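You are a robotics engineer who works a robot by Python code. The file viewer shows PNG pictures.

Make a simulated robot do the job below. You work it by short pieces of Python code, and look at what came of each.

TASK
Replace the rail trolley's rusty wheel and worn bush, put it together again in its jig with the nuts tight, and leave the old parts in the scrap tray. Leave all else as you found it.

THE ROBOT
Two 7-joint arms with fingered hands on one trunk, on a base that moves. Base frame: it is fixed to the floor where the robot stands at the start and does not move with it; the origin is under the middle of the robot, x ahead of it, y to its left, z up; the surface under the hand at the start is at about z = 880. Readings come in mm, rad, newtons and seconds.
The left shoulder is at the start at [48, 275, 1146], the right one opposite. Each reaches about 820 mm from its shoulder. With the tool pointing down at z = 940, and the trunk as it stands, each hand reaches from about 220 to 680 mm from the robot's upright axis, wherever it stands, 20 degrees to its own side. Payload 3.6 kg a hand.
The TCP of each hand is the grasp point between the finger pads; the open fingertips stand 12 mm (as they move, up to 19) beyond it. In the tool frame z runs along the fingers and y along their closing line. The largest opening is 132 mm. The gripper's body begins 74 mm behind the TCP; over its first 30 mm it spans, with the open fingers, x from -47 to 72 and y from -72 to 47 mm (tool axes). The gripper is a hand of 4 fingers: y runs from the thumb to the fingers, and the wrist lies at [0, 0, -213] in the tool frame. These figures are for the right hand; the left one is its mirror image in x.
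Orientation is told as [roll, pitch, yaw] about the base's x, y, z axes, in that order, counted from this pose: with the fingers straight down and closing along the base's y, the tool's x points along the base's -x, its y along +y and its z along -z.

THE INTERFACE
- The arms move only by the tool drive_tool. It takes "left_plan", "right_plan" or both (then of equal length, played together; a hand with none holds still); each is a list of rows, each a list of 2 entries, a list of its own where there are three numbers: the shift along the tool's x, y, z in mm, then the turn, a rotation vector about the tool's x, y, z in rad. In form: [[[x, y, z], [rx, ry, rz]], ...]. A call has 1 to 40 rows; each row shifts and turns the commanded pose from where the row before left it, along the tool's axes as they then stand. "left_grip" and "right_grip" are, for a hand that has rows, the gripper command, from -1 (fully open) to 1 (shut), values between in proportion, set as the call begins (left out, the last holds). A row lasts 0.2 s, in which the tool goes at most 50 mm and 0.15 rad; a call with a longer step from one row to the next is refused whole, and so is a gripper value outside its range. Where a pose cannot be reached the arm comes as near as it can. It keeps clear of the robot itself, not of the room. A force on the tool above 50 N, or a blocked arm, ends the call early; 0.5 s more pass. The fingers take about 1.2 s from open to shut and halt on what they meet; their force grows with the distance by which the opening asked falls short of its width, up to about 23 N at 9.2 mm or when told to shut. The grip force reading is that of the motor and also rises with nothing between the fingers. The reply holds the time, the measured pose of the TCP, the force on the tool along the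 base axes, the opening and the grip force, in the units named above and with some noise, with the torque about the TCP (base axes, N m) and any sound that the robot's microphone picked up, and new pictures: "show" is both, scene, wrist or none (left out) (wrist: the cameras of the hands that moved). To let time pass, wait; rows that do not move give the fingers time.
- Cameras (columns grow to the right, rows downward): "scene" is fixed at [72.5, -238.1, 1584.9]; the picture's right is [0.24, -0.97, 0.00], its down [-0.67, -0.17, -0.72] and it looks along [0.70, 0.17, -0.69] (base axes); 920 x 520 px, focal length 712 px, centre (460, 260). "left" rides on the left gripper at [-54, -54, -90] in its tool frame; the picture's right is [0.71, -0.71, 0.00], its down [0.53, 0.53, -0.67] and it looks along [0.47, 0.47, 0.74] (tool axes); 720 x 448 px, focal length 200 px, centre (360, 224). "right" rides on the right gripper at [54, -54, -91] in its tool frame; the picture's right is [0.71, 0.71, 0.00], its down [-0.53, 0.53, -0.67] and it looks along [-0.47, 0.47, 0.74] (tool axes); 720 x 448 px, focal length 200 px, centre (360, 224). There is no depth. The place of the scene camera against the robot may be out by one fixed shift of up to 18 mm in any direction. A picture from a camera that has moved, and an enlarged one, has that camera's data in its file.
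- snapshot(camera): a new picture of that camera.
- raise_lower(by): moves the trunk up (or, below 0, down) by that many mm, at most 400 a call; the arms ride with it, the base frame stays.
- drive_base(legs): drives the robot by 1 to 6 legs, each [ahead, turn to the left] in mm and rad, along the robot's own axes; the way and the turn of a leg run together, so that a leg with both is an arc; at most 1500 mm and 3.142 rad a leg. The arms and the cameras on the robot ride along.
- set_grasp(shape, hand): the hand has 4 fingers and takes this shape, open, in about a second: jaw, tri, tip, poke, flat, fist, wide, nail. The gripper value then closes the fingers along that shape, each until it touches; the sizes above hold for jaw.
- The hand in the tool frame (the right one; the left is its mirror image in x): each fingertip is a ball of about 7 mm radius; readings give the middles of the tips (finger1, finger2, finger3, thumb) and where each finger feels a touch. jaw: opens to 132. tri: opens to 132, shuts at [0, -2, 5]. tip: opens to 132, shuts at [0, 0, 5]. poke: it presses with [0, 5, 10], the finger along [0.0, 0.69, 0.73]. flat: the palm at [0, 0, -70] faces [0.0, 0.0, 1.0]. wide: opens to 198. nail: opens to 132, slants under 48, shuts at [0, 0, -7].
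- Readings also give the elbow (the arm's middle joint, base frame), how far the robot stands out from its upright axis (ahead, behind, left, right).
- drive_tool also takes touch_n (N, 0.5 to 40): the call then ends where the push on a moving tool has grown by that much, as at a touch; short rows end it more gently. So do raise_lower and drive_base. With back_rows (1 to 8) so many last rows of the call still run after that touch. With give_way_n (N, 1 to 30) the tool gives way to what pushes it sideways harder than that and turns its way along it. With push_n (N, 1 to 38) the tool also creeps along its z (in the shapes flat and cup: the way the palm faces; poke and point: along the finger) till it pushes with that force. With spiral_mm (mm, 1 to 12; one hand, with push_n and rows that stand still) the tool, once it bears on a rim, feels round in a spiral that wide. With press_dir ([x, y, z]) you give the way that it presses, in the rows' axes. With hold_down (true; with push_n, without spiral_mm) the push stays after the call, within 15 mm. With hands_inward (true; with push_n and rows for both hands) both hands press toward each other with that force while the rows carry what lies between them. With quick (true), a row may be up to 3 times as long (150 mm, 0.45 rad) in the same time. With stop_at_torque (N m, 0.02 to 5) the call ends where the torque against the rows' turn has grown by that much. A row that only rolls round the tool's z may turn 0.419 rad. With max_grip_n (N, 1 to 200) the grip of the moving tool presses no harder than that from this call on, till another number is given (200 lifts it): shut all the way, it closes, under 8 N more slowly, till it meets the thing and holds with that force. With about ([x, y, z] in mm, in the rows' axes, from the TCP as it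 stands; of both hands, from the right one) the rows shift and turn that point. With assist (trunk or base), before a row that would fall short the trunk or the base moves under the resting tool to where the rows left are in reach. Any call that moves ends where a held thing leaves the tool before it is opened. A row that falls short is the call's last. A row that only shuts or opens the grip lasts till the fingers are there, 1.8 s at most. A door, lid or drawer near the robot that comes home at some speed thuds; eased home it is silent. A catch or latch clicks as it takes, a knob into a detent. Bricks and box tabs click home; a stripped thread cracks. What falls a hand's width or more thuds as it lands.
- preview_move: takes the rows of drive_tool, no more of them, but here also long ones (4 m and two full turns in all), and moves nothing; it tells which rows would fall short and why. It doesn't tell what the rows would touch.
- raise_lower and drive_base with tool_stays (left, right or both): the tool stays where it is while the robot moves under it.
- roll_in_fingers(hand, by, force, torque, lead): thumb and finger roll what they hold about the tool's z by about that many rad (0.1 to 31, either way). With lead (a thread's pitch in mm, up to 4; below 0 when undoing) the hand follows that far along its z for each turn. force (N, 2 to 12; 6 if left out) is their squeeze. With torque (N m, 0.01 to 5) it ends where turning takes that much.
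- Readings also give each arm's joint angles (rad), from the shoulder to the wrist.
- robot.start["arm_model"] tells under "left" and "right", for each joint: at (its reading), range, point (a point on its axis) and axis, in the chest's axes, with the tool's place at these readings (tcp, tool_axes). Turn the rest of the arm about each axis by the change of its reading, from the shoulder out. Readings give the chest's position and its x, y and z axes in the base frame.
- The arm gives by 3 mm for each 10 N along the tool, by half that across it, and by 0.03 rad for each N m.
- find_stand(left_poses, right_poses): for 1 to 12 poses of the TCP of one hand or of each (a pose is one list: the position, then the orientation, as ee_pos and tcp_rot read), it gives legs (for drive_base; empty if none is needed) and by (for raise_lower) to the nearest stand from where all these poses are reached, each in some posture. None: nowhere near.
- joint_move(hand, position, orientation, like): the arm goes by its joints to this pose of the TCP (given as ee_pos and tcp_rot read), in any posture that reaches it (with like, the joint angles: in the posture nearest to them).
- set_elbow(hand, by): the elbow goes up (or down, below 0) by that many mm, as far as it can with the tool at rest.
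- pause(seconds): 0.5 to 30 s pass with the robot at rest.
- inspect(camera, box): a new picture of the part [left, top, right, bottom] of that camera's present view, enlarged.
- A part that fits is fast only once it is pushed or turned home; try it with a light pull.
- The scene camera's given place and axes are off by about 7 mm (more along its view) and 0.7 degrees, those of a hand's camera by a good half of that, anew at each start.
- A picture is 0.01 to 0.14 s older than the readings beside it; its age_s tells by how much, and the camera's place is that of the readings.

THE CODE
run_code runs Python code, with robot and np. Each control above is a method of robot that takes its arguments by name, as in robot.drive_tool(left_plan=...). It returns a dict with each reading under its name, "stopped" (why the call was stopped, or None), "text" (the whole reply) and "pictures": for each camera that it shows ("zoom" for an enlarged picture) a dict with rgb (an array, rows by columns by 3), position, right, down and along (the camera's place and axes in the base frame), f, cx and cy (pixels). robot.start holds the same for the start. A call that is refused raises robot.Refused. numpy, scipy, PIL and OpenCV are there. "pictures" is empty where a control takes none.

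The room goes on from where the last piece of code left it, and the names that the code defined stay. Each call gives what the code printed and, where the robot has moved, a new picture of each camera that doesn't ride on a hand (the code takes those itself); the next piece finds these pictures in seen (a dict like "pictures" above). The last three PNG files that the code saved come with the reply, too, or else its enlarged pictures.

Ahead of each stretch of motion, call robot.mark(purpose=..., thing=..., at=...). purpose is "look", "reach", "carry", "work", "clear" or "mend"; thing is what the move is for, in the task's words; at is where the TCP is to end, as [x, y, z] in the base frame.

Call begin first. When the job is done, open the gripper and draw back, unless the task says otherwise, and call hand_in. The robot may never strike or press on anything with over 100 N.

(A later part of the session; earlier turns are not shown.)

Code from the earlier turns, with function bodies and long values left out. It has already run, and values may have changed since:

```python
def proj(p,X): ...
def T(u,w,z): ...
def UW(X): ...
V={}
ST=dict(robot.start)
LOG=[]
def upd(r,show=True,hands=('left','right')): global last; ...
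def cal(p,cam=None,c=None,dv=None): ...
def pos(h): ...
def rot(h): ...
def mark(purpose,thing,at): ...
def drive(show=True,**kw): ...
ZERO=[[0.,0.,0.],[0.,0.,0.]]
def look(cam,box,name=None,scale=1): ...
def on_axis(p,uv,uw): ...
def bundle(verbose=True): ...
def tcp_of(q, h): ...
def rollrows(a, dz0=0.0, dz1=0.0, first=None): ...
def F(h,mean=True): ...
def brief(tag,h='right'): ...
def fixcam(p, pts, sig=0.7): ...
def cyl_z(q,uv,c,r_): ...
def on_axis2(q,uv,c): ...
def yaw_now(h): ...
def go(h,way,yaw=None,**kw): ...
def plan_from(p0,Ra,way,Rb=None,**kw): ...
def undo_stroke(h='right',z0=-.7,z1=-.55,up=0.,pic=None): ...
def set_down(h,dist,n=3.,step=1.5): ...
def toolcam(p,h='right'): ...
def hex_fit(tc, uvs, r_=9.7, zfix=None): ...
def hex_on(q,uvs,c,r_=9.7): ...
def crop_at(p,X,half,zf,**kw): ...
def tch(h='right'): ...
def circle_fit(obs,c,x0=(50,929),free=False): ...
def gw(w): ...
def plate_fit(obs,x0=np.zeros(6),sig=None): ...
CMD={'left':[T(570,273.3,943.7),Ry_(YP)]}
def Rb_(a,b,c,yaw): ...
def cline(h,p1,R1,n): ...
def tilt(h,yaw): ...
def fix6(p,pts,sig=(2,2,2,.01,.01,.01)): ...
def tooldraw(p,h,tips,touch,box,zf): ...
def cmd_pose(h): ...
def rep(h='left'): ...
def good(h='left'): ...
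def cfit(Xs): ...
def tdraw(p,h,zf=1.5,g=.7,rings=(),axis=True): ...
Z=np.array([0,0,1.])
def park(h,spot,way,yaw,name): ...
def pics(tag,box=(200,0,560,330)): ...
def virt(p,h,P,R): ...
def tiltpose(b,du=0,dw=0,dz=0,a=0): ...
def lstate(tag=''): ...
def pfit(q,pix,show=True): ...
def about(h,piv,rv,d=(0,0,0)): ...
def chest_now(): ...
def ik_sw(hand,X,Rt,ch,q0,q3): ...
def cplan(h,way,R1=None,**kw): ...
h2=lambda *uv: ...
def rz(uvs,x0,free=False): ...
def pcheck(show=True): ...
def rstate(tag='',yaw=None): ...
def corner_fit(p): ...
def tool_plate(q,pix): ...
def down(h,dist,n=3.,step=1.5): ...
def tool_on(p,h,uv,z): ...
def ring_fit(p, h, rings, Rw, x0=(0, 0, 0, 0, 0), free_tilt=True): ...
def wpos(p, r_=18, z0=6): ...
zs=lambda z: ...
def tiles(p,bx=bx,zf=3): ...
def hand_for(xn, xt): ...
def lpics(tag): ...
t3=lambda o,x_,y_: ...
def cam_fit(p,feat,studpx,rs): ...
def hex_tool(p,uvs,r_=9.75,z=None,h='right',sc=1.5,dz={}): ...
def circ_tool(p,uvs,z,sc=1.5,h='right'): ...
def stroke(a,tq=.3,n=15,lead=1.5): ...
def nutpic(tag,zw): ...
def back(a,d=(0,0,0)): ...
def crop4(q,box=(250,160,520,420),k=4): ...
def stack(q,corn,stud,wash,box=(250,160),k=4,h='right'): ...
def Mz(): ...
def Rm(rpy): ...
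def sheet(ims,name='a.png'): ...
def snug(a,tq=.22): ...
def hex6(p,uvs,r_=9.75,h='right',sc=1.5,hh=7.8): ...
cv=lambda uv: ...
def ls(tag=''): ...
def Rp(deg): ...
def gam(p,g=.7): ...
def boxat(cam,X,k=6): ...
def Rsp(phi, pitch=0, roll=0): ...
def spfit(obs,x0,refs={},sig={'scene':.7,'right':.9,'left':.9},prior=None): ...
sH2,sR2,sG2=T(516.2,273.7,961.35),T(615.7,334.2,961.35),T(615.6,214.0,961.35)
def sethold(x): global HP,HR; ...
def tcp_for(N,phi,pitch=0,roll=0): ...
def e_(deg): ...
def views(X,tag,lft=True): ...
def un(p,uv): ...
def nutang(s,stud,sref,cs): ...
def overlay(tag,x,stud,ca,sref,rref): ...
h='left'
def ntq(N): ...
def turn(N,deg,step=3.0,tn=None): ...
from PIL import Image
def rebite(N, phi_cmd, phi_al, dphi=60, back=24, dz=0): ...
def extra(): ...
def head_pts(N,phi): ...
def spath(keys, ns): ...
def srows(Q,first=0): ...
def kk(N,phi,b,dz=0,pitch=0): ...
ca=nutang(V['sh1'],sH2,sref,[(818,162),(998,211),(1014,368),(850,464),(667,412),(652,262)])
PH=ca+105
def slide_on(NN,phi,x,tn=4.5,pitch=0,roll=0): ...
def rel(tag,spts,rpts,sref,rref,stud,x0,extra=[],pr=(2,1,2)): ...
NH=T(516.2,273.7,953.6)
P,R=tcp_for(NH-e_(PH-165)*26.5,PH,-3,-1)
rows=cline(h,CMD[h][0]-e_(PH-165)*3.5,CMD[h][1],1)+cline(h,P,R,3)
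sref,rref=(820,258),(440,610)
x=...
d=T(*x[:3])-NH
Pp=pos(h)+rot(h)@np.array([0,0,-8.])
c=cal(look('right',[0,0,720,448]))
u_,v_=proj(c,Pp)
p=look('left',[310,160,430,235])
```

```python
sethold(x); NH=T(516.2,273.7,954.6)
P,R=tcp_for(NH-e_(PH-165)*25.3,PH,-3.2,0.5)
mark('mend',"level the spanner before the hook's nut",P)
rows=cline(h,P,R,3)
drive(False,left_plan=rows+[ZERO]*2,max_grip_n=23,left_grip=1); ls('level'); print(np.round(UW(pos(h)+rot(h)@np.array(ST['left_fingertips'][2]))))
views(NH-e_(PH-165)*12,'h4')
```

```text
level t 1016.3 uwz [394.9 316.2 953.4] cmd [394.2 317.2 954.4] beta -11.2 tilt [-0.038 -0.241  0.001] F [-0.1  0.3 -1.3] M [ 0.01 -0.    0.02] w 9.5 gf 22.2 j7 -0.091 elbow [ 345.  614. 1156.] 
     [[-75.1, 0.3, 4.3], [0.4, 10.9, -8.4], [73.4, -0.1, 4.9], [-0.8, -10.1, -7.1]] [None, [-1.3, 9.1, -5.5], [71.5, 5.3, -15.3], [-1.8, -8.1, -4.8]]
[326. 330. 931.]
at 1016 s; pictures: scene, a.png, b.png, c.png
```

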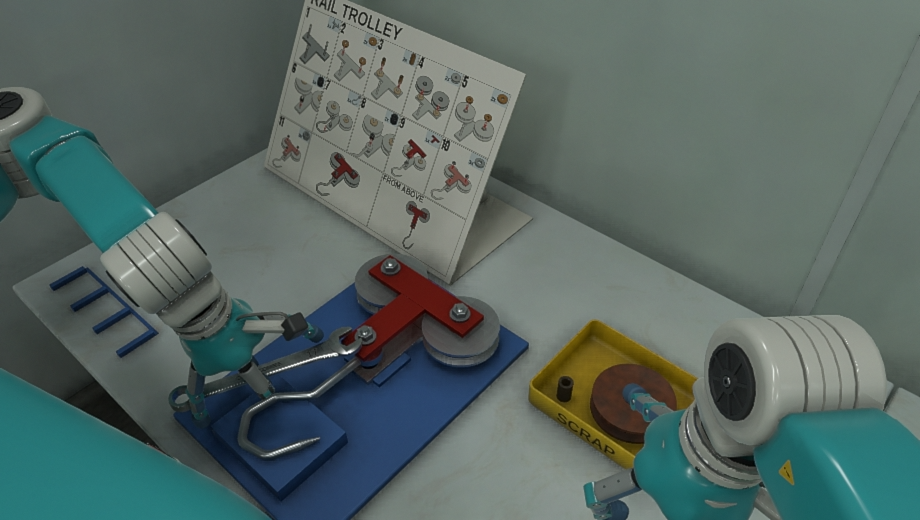

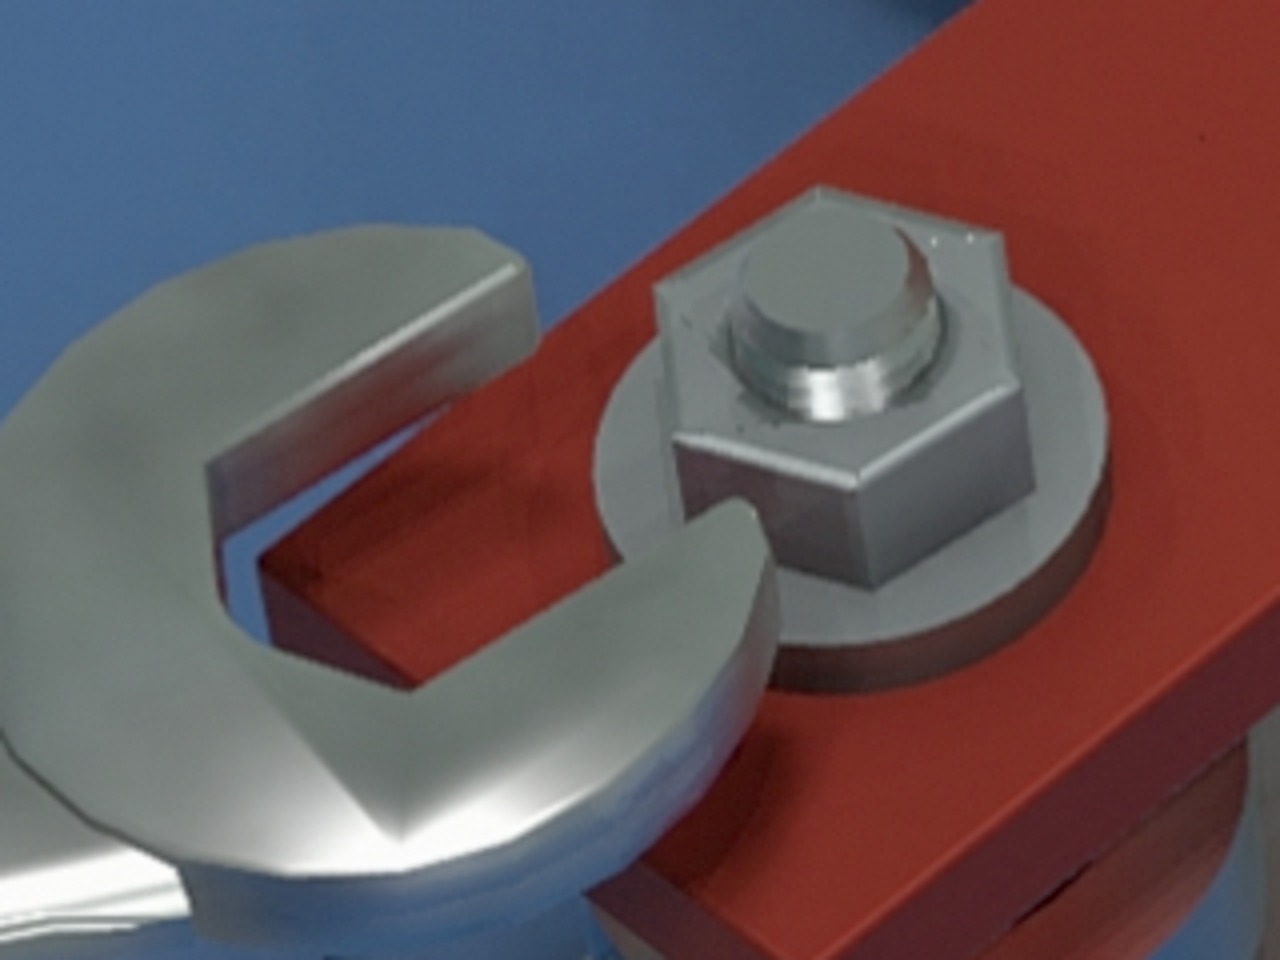

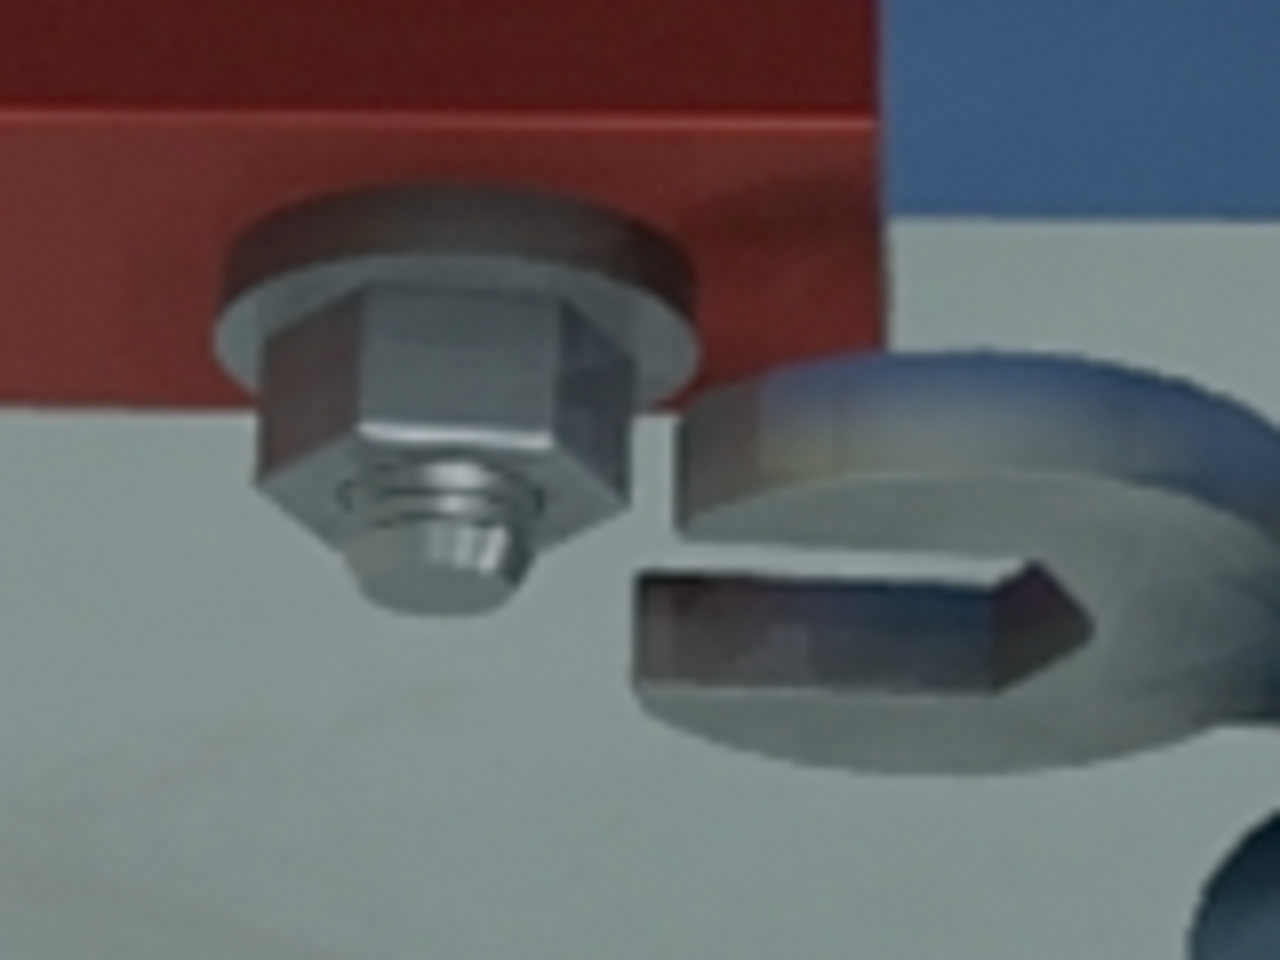

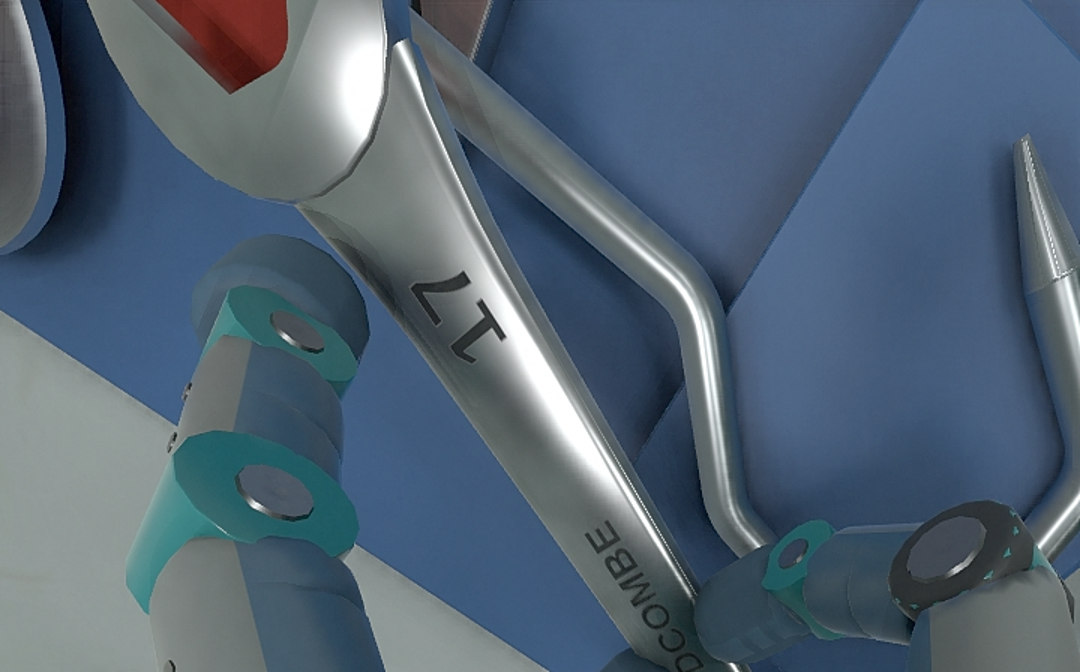

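```python
sref,rref=(822,270),(438,586)
x=rel('h4',dict(sf=(207,466),sfb=(221,540),tf=(519,262),tfb=(533,352),sn=(411,691),tn=(738,499)),dict(tn=(682,535),sn=(1033,560),sf=(997,691),sfb=(995,587),tf=(636,686),tfb=(640,572)),sref,rref,sH2,[*UW(NH-e_(PH-165)*25),PH,-2,2],pr=(3,3,15))
d=T(*x[:3])-NH; print('PH',PH,'along',d@e_(PH-165),'side',d@e_(PH-75),'z',d[2])
Pa,Ra=pos(h),rot(h); Rs_=Rsp(*x[3:6]); Nn=T(*x[:3])
for nm,t in zip(('f1','f2','f3','th'),ST['left_fingertips']): print(nm,np.round(Rs_.T@(Pa+Ra@np.array(t)-Nn),1))
Pp=pos(h)+rot(h)@np.array([0,0,-8.])
c=cal(look('right',[0,0,720,448])); u_,v_=proj(c,Pp)
p=look('right',[int(u_-24),int(v_-15),int(u_+24),int(v_+15)]); gam(p).resize((1440,900),Image.BICUBIC).save('b.png'); print(p['rgb'].shape)
p=look('left',[310,160,430,235]); gam(p).resize((1280,800),Image.BICUBIC).save('c.png')
p=look('scene',[160,320,380,440]); gam(p).resize((1320,720),Image.BICUBIC).save('a.png')
for l in LOG[-16:]: print(l['time_s'],l['left_grip_width'],l['left_finger_force'],l['left_fingertips'][1],l['left_fingertips'][3],l.get('left_touch'))
```

```text
N [491.52 277.01 958.81] phi,pitch,roll [157.3  -0.7   4.9] sd [0.14 0.3  0.23 0.35 0.43 0.43] chi 1.06 offs [array([-2.8,  0.5]), array([ 3.8, -1.1])]
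PH 156.65503485920465 along -24.900506649396007 side -0.3045309591285506 z 4.211106345308281
f1 [-32.   14.6   6.9]
f2 [-108.8    9.2    0.6]
f3 [-172.5  -17.5  -28.7]
th [-103.2  -11.1    1.2]
(448, 720, 3)
984.4 13.8 20.3 [-0.2, 13.0, -8.7] [0.6, -11.6, -9.0] [None, [1.2, 10.3, -8.5], [69.5, 6.7, -18.9], [-1.5, -9.3, -7.0]]
987.3 13.7 20.2 [-0.2, 13.0, -8.7] [0.6, -11.6, -9.0] [None, [1.1, 10.0, -7.6], [69.9, 5.9, -19.3], [-0.9, -9.1, -7.5]]
988.7 13.7 20.4 [-0.2, 13.0, -8.7] [0.6, -11.6, -9.0] [None, [0.7, 9.6, -8.4], [70.3, 5.5, -20.4], [-0.3, -8.8, -7.6]]
989.9 13.6 20.2 [-0.2, 13.0, -8.7] [0.6, -11.6, -9.0] [None, [0.5, 9.3, -7.9], [69.5, 5.7, -20.2], [-0.8, -9.3, -7.9]]
992.3 13.6 20.0 [-0.2, 13.0, -8.7] [0.6, -11.6, -9.0] [None, [0.8, 9.9, -8.0], [70.2, 6.2, -17.9], [-0.5, -8.9, -8.6]]
994.0 13.8 19.9 [-0.2, 13.0, -8.7] [0.6, -11.6, -9.0] [None, [0.9, 9.9, -8.1], [70.4, 6.4, -23.6], [-0.7, -9.3, -8.7]]
995.7 13.8 20.3 [-0.2, 13.0, -8.7] [0.6, -11.6, -9.0] [None, [0.4, 10.2, -8.7], [70.4, 5.0, -23.9], [-1.2, -8.8, -8.4]]
997.8 13.3 19.7 [-0.2, 13.0, -8.7] [-0.2, -12.9, -8.0] [None, [1.3, 9.1, -7.6], [70.7, 5.0, -23.3], [-1.5, -7.9, -7.2]]
1001.1 12.9 20.0 [0.0, 13.1, -6.7] [-0.1, -11.9, -7.0] [None, [1.1, 9.6, -7.3], [70.4, 5.8, -19.1], [-0.6, -9.3, -7.5]]
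1003.6 12.7 20.0 [0.0, 13.1, -6.7] [-0.1, -11.9, -7.0] [None, [0.5, 9.8, -7.5], [70.2, 7.2, -20.0], [-0.9, -9.4, -8.8]]
1006.7 13.6 20.1 [-0.2, 10.8, -7.9] [0.7, -13.3, -6.8] [None, [0.8, 7.1, -9.0], [69.8, 3.4, -19.2], [-0.3, -10.8, -7.3]]
1007.8 13.7 20.3 [-0.6, 10.2, -9.0] [0.7, -13.3, -6.8] [None, [1.1, 7.3, -9.0], [69.1, 2.6, -22.0], [-1.3, -11.3, -7.6]]
1011.9 13.1 19.5 [-0.1, 11.7, -8.8] [0.2, -12.7, -7.1] [None, [1.1, 8.5, -7.4], [70.3, 3.0, -21.4], [-1.3, -9.2, -6.5]]
1013.6 11.6 20.0 [0.4, 10.9, -8.4] [1.2, -9.9, -9.9] [None, [0.7, 10.5, -7.7], [72.2, 4.7, -23.5], [-0.5, -8.9, -8.9]]
1015.1 10.4 20.0 [0.4, 10.9, -8.4] [-0.4, -10.8, -7.8] [None, [-0.4, 9.2, -8.1], [71.2, 4.4, -22.2], [0.3, -8.8, -7.9]]
1016.3 9.5 22.2 [0.4, 10.9, -8.4] [-0.8, -10.1, -7.1] [None, [-1.3, 9.1, -5.5], [71.5, 5.3, -15.3], [-1.8, -8.1, -4.8]]
at 1016 s; pictures: b.png, c.png, a.png
```

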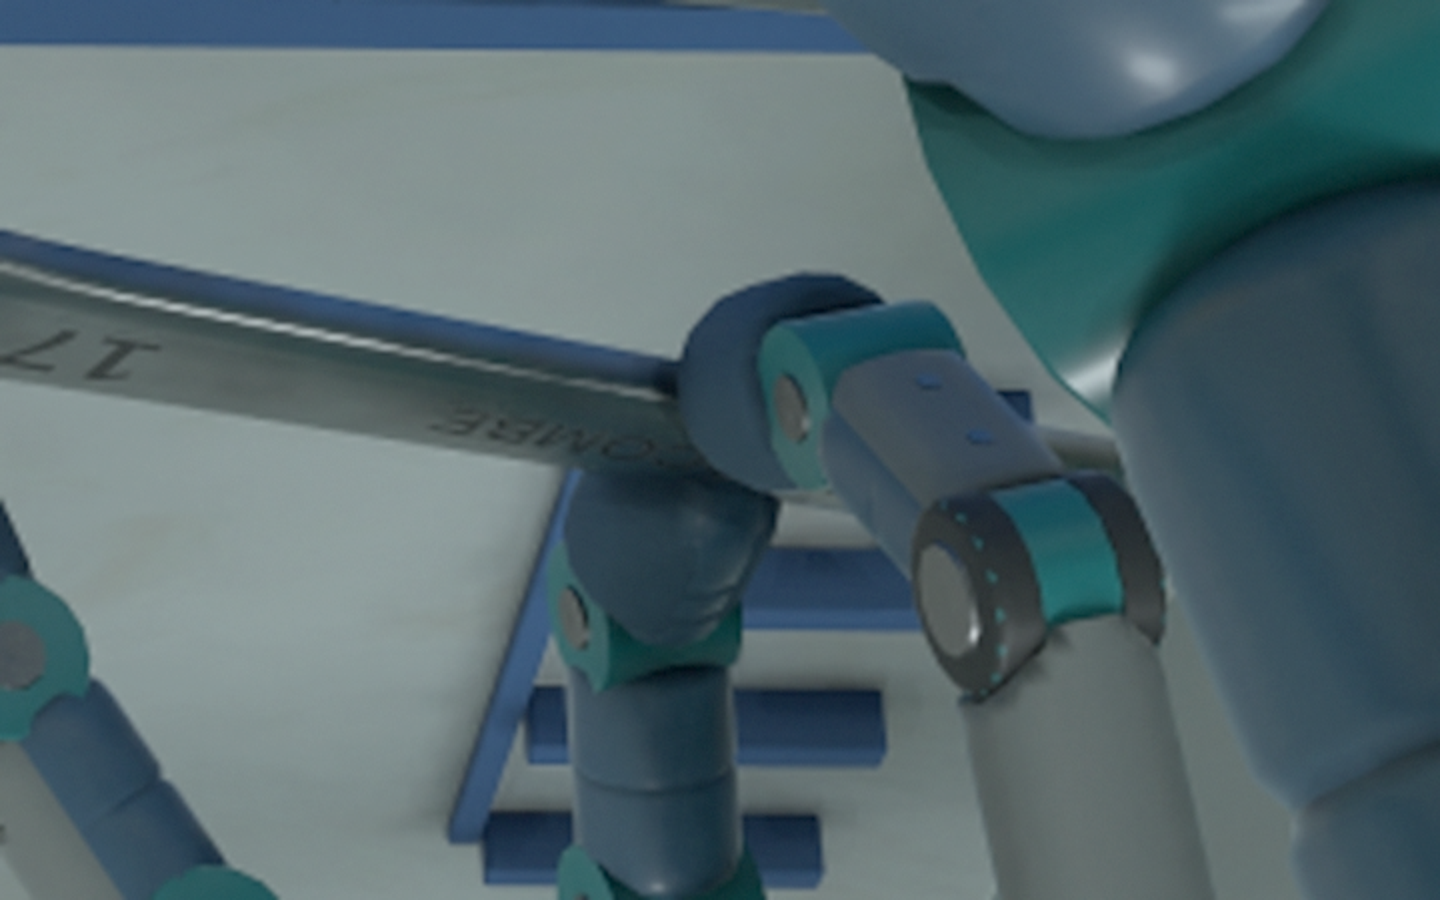

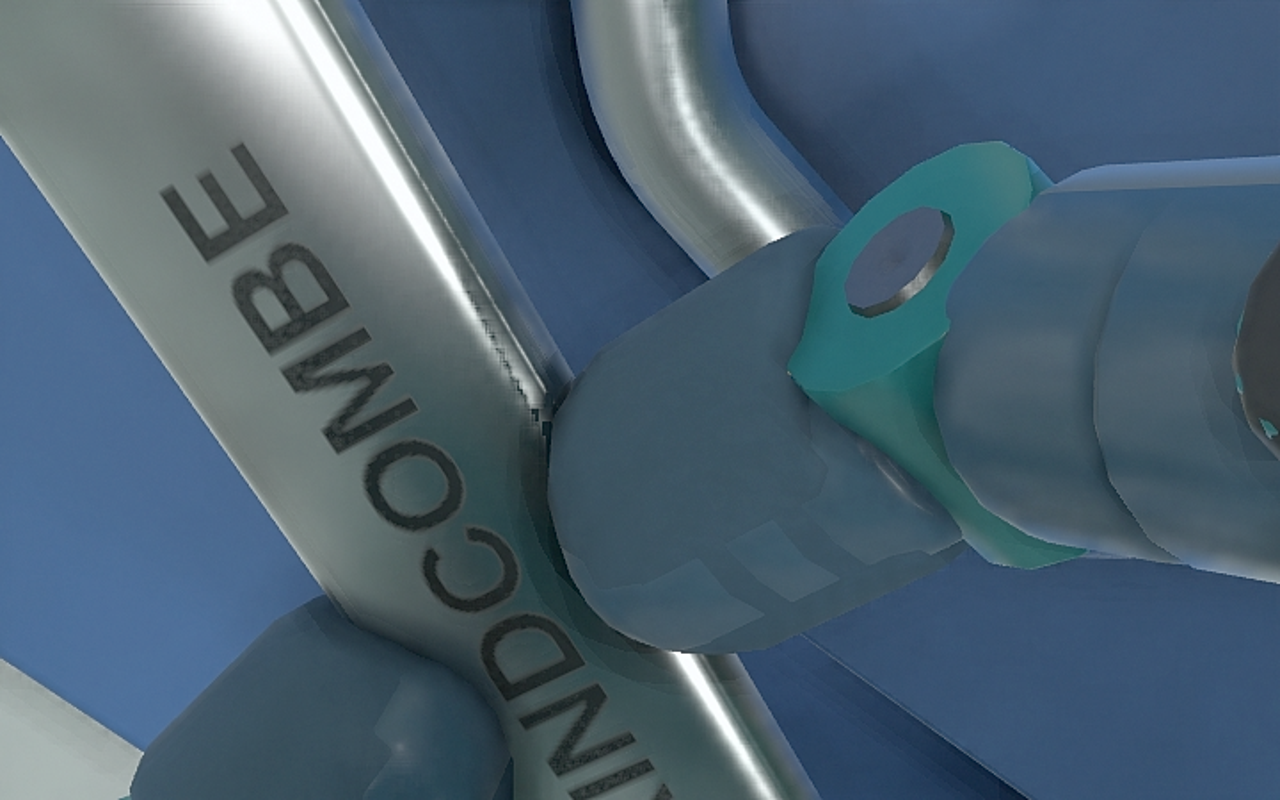

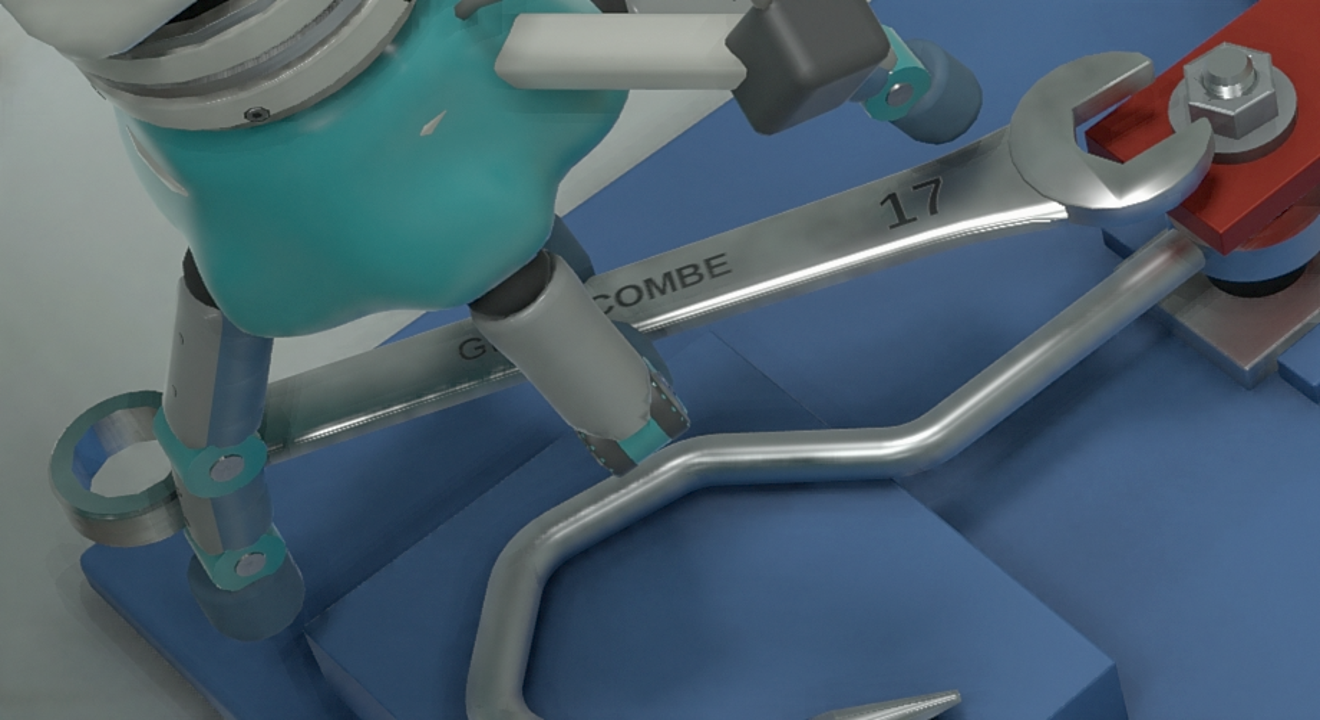

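```python
sethold(x); NH=T(516.2,273.7,954.0)
P,R=tcp_for(NH-e_(PH-165)*23,PH,-1.5,0.5)
mark('work',"spanner onto the hook's nut",P)
rows=cline(h,P,R,3)
drive(False,left_plan=rows+[ZERO]*2); ls('level'); print(np.round(UW(pos(h)+rot(h)@np.array(ST['left_fingertips'][2]))))
views(NH-e_(PH-165)*12,'h5')
```

```text
level t 1017.4 uwz [397.3 317.8 951.9] cmd [396.4 318.  951. ] beta -10.7 tilt [-0.101 -0.202 -0.007] F [ 0.2 -0.3 -1. ] M [-0.03  0.03  0.01] w 9.5 gf 23.0 j7 -0.148 elbow [ 334.  625. 1149.] 
     [[-75.1, 0.3, 4.3], [-0.3, 11.3, -7.2], [73.4, -0.1, 4.9], [-0.8, -10.1, -7.1]] [None, [-0.7, 9.1, -4.9], [71.8, 6.0, -16.8], [-2.6, -7.9, -4.0]]
[328. 331. 931.]
at 1017 s; pictures: scene, a.png, b.png, c.png
```

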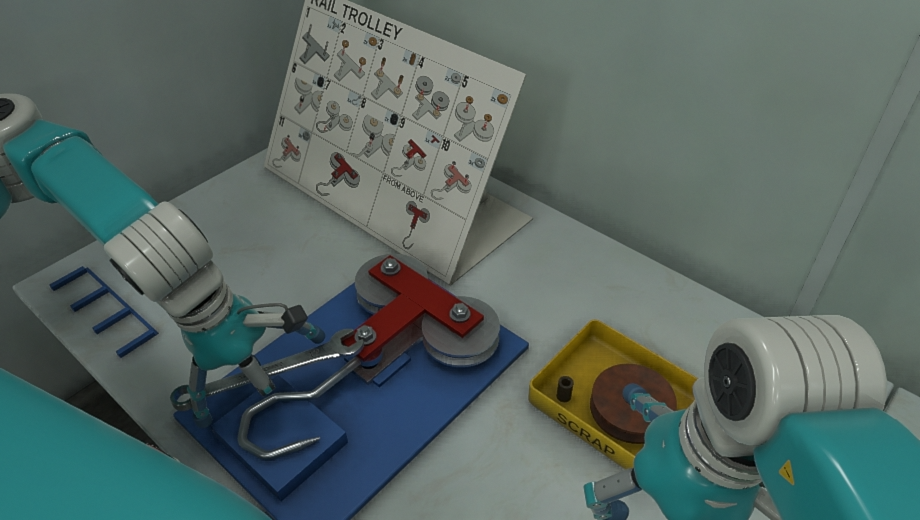

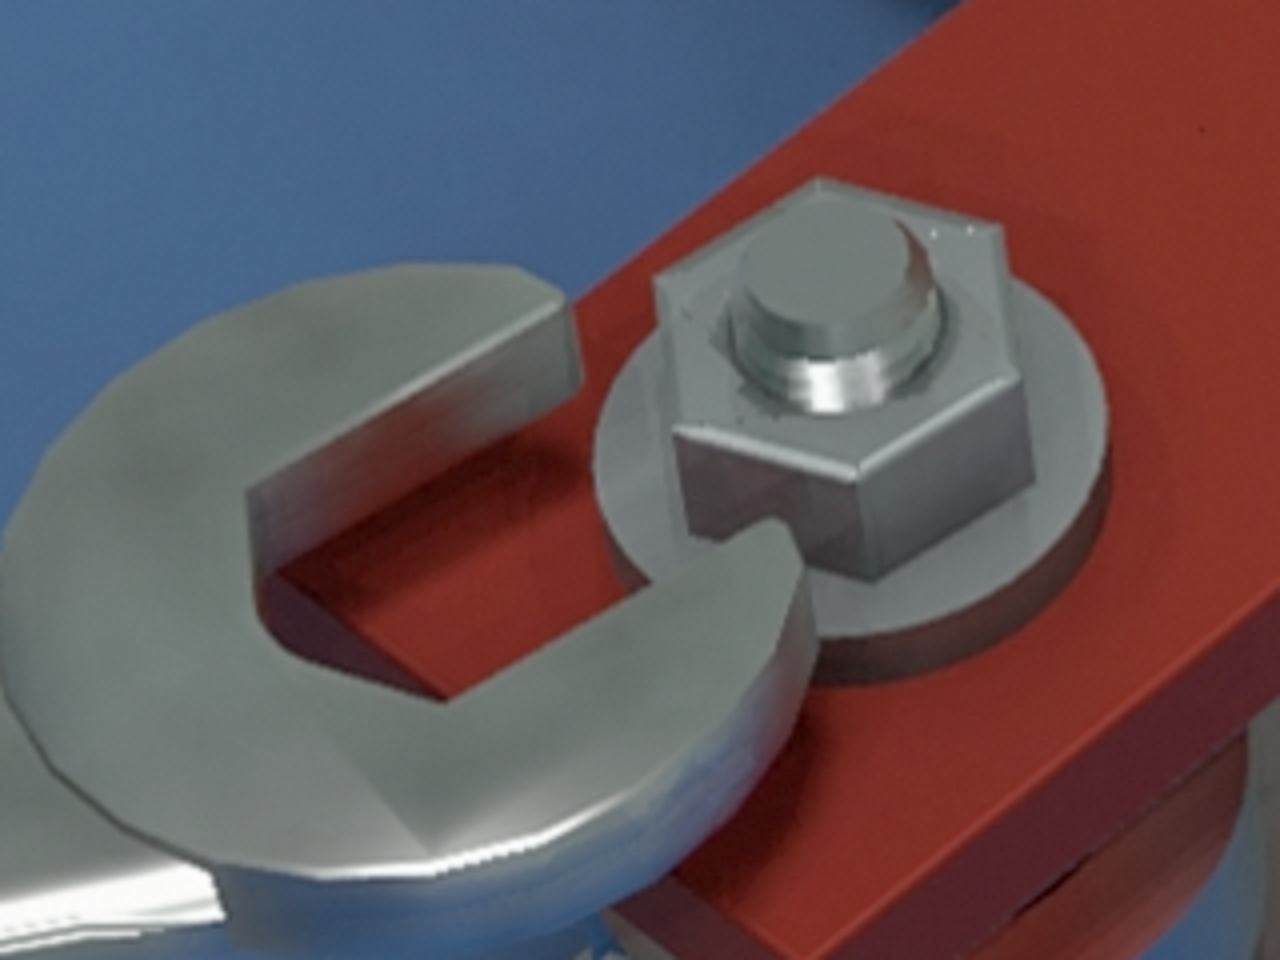

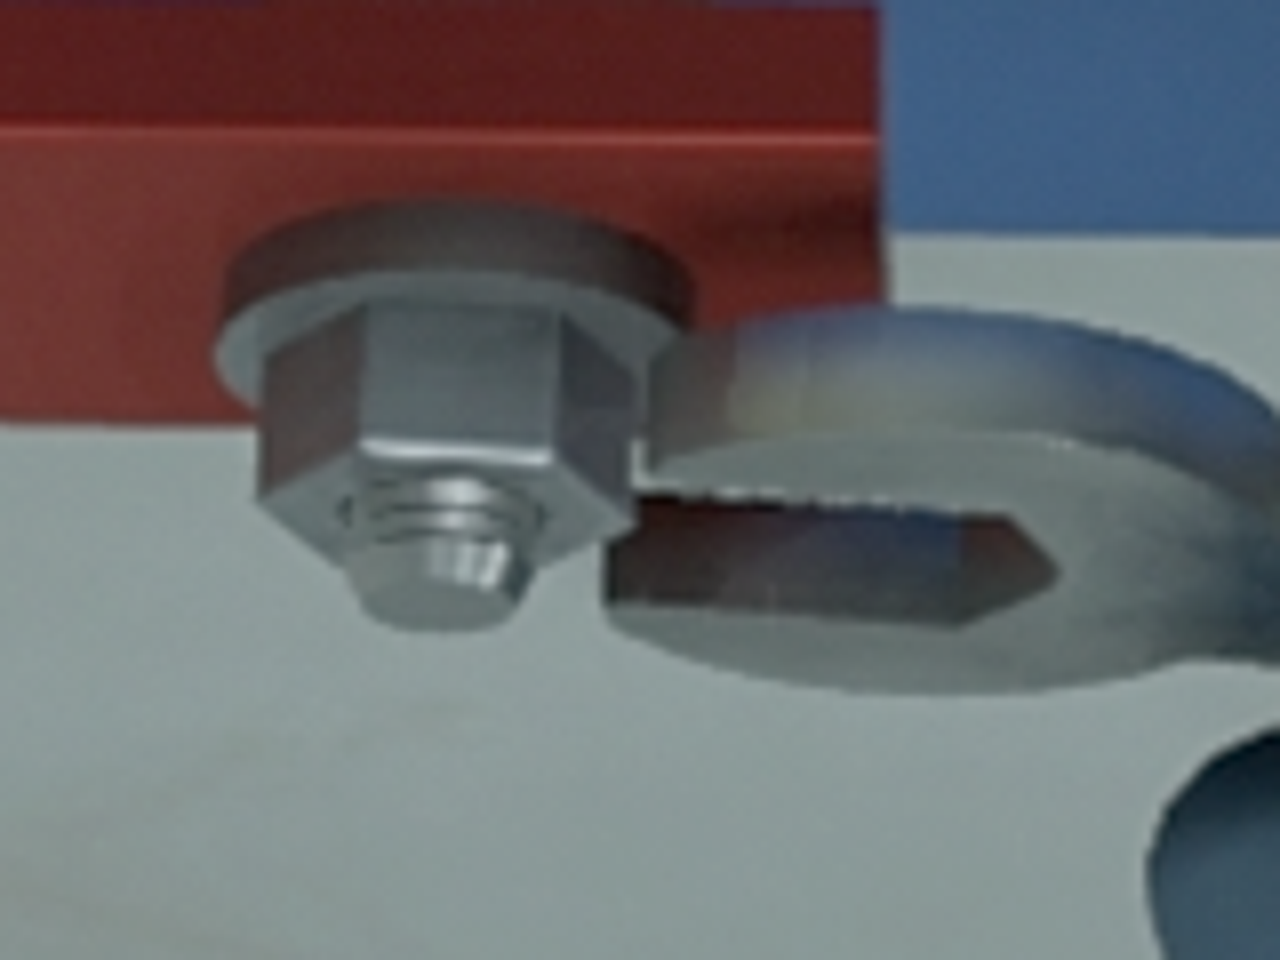

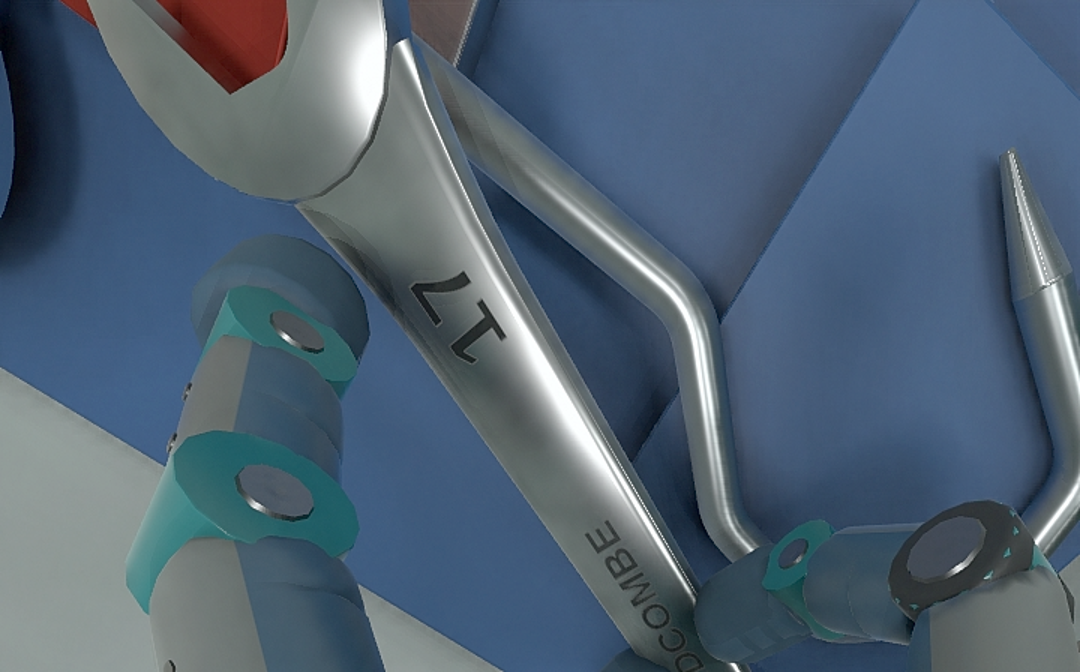

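```python
sref,rref=(823,263),(440,602)
x=rel('h5',dict(sf=(248,490),sfb=(262,574),tf=(561,297),tfb=(578,392),sn=(447,703),tn=(775,518)),dict(tn=(652,474),sn=(1003,513),sf=(962,627),tf=(606,603)),sref,rref,sH2,[*UW(NH-e_(PH-165)*23),PH,-1.5,0.5],pr=(2,1.5,3))
d=T(*x[:3])-NH; print('PH',PH,'along',d@e_(PH-165),'side',d@e_(PH-75),'z',d[2])
overlay('h5',x,sH2,ca,sref,rref)
```

```text
N [493.34 277.16 954.57] phi,pitch,roll [156.7  -1.5   0.2] sd [0.15 0.3  0.25 0.37 0.47 0.47] chi 0.8 offs [array([-2.6,  0.8]), array([ 3.8, -1.1])]
PH 156.65503485920465 along -23.124357952900993 side 0.10907241508733918 z 0.5670478013538514
at 1017 s; pictures: a.png
```

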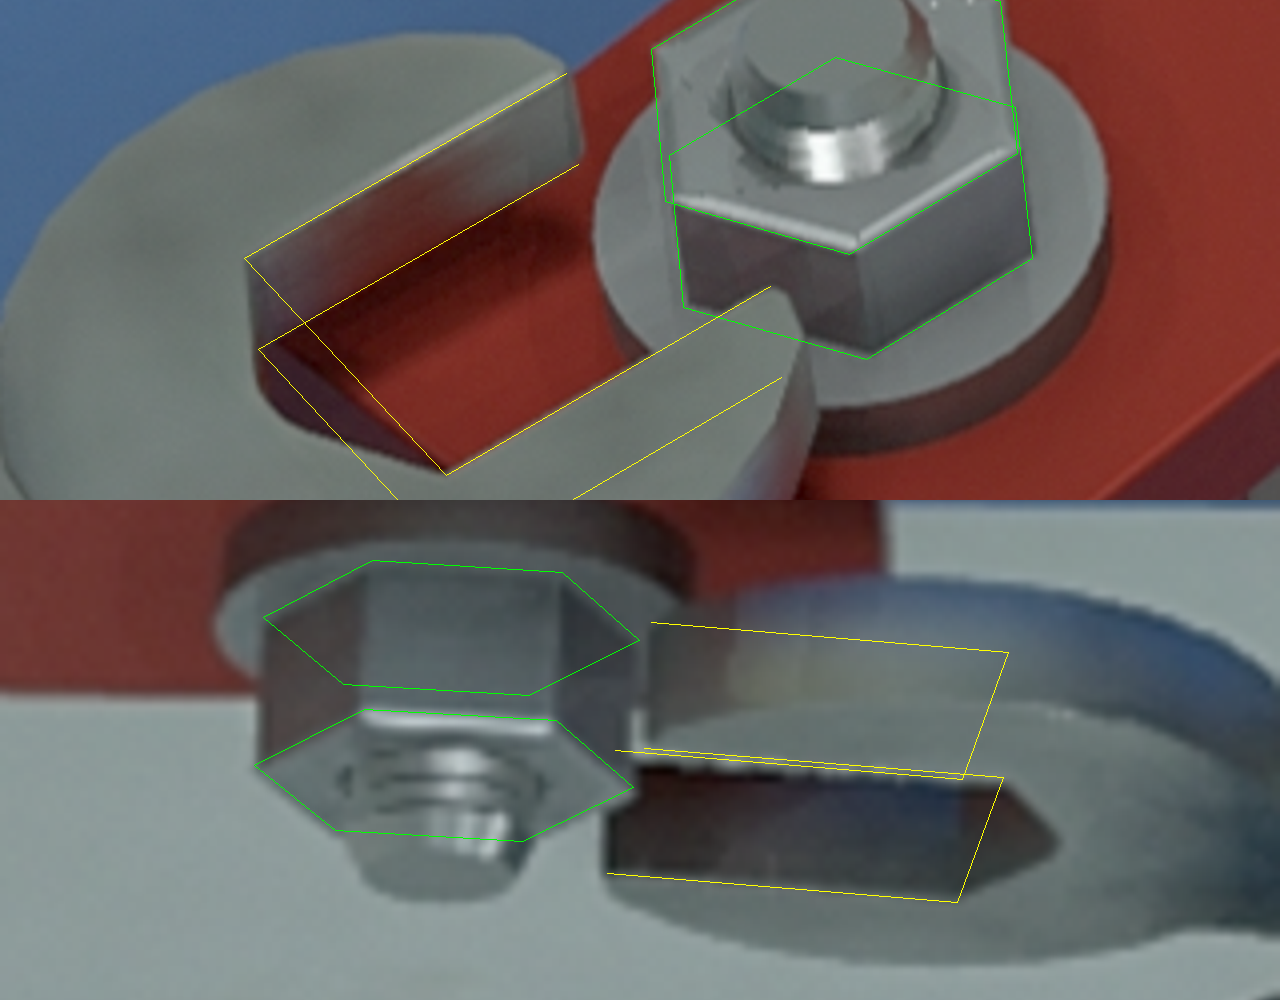

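```python
sethold(x); ax=e_(PH-165); NH=T(516.2,273.7,953.2)
mark('work',"spanner onto the hook's nut",tcp_for(NH,PH,-1.5,.2)[0])
rows=cline(h,*tcp_for(NH+Z*1.3-ax*13,PH,-1.5,.2),4)+cline(h,*tcp_for(NH-ax*.3,PH,-1.5,.2),5)
drive(False,left_plan=rows,touch_n=4.5); ls('slid')
if last['stopped']: CMD[h][0]=(cmd_pose(h)[0]+pos(h))/2
views(NH,'h6')
```

```text
slid t 1019.7 uwz [419.2 314.8 949.3] cmd [419.1 314.7 949.6] beta -11.1 tilt [-0.099 -0.199 -0.006] F [-3.8  1.1 -0.9] M [0.02 0.02 0.05] w 8.9 gf 15.5 j7 -0.225 elbow [ 339.  622. 1146.] 
     [[-76.4, 0.0, 3.9], [-0.6, 12.4, -6.7], [73.4, -0.1, 4.9], [-0.8, -10.1, -7.1]] [None, [-0.8, 9.3, -5.1], [71.7, 5.7, -13.5], [-1.7, -7.4, -3.4]]
at 1020 s; pictures: scene, a.png, b.png, c.png
```

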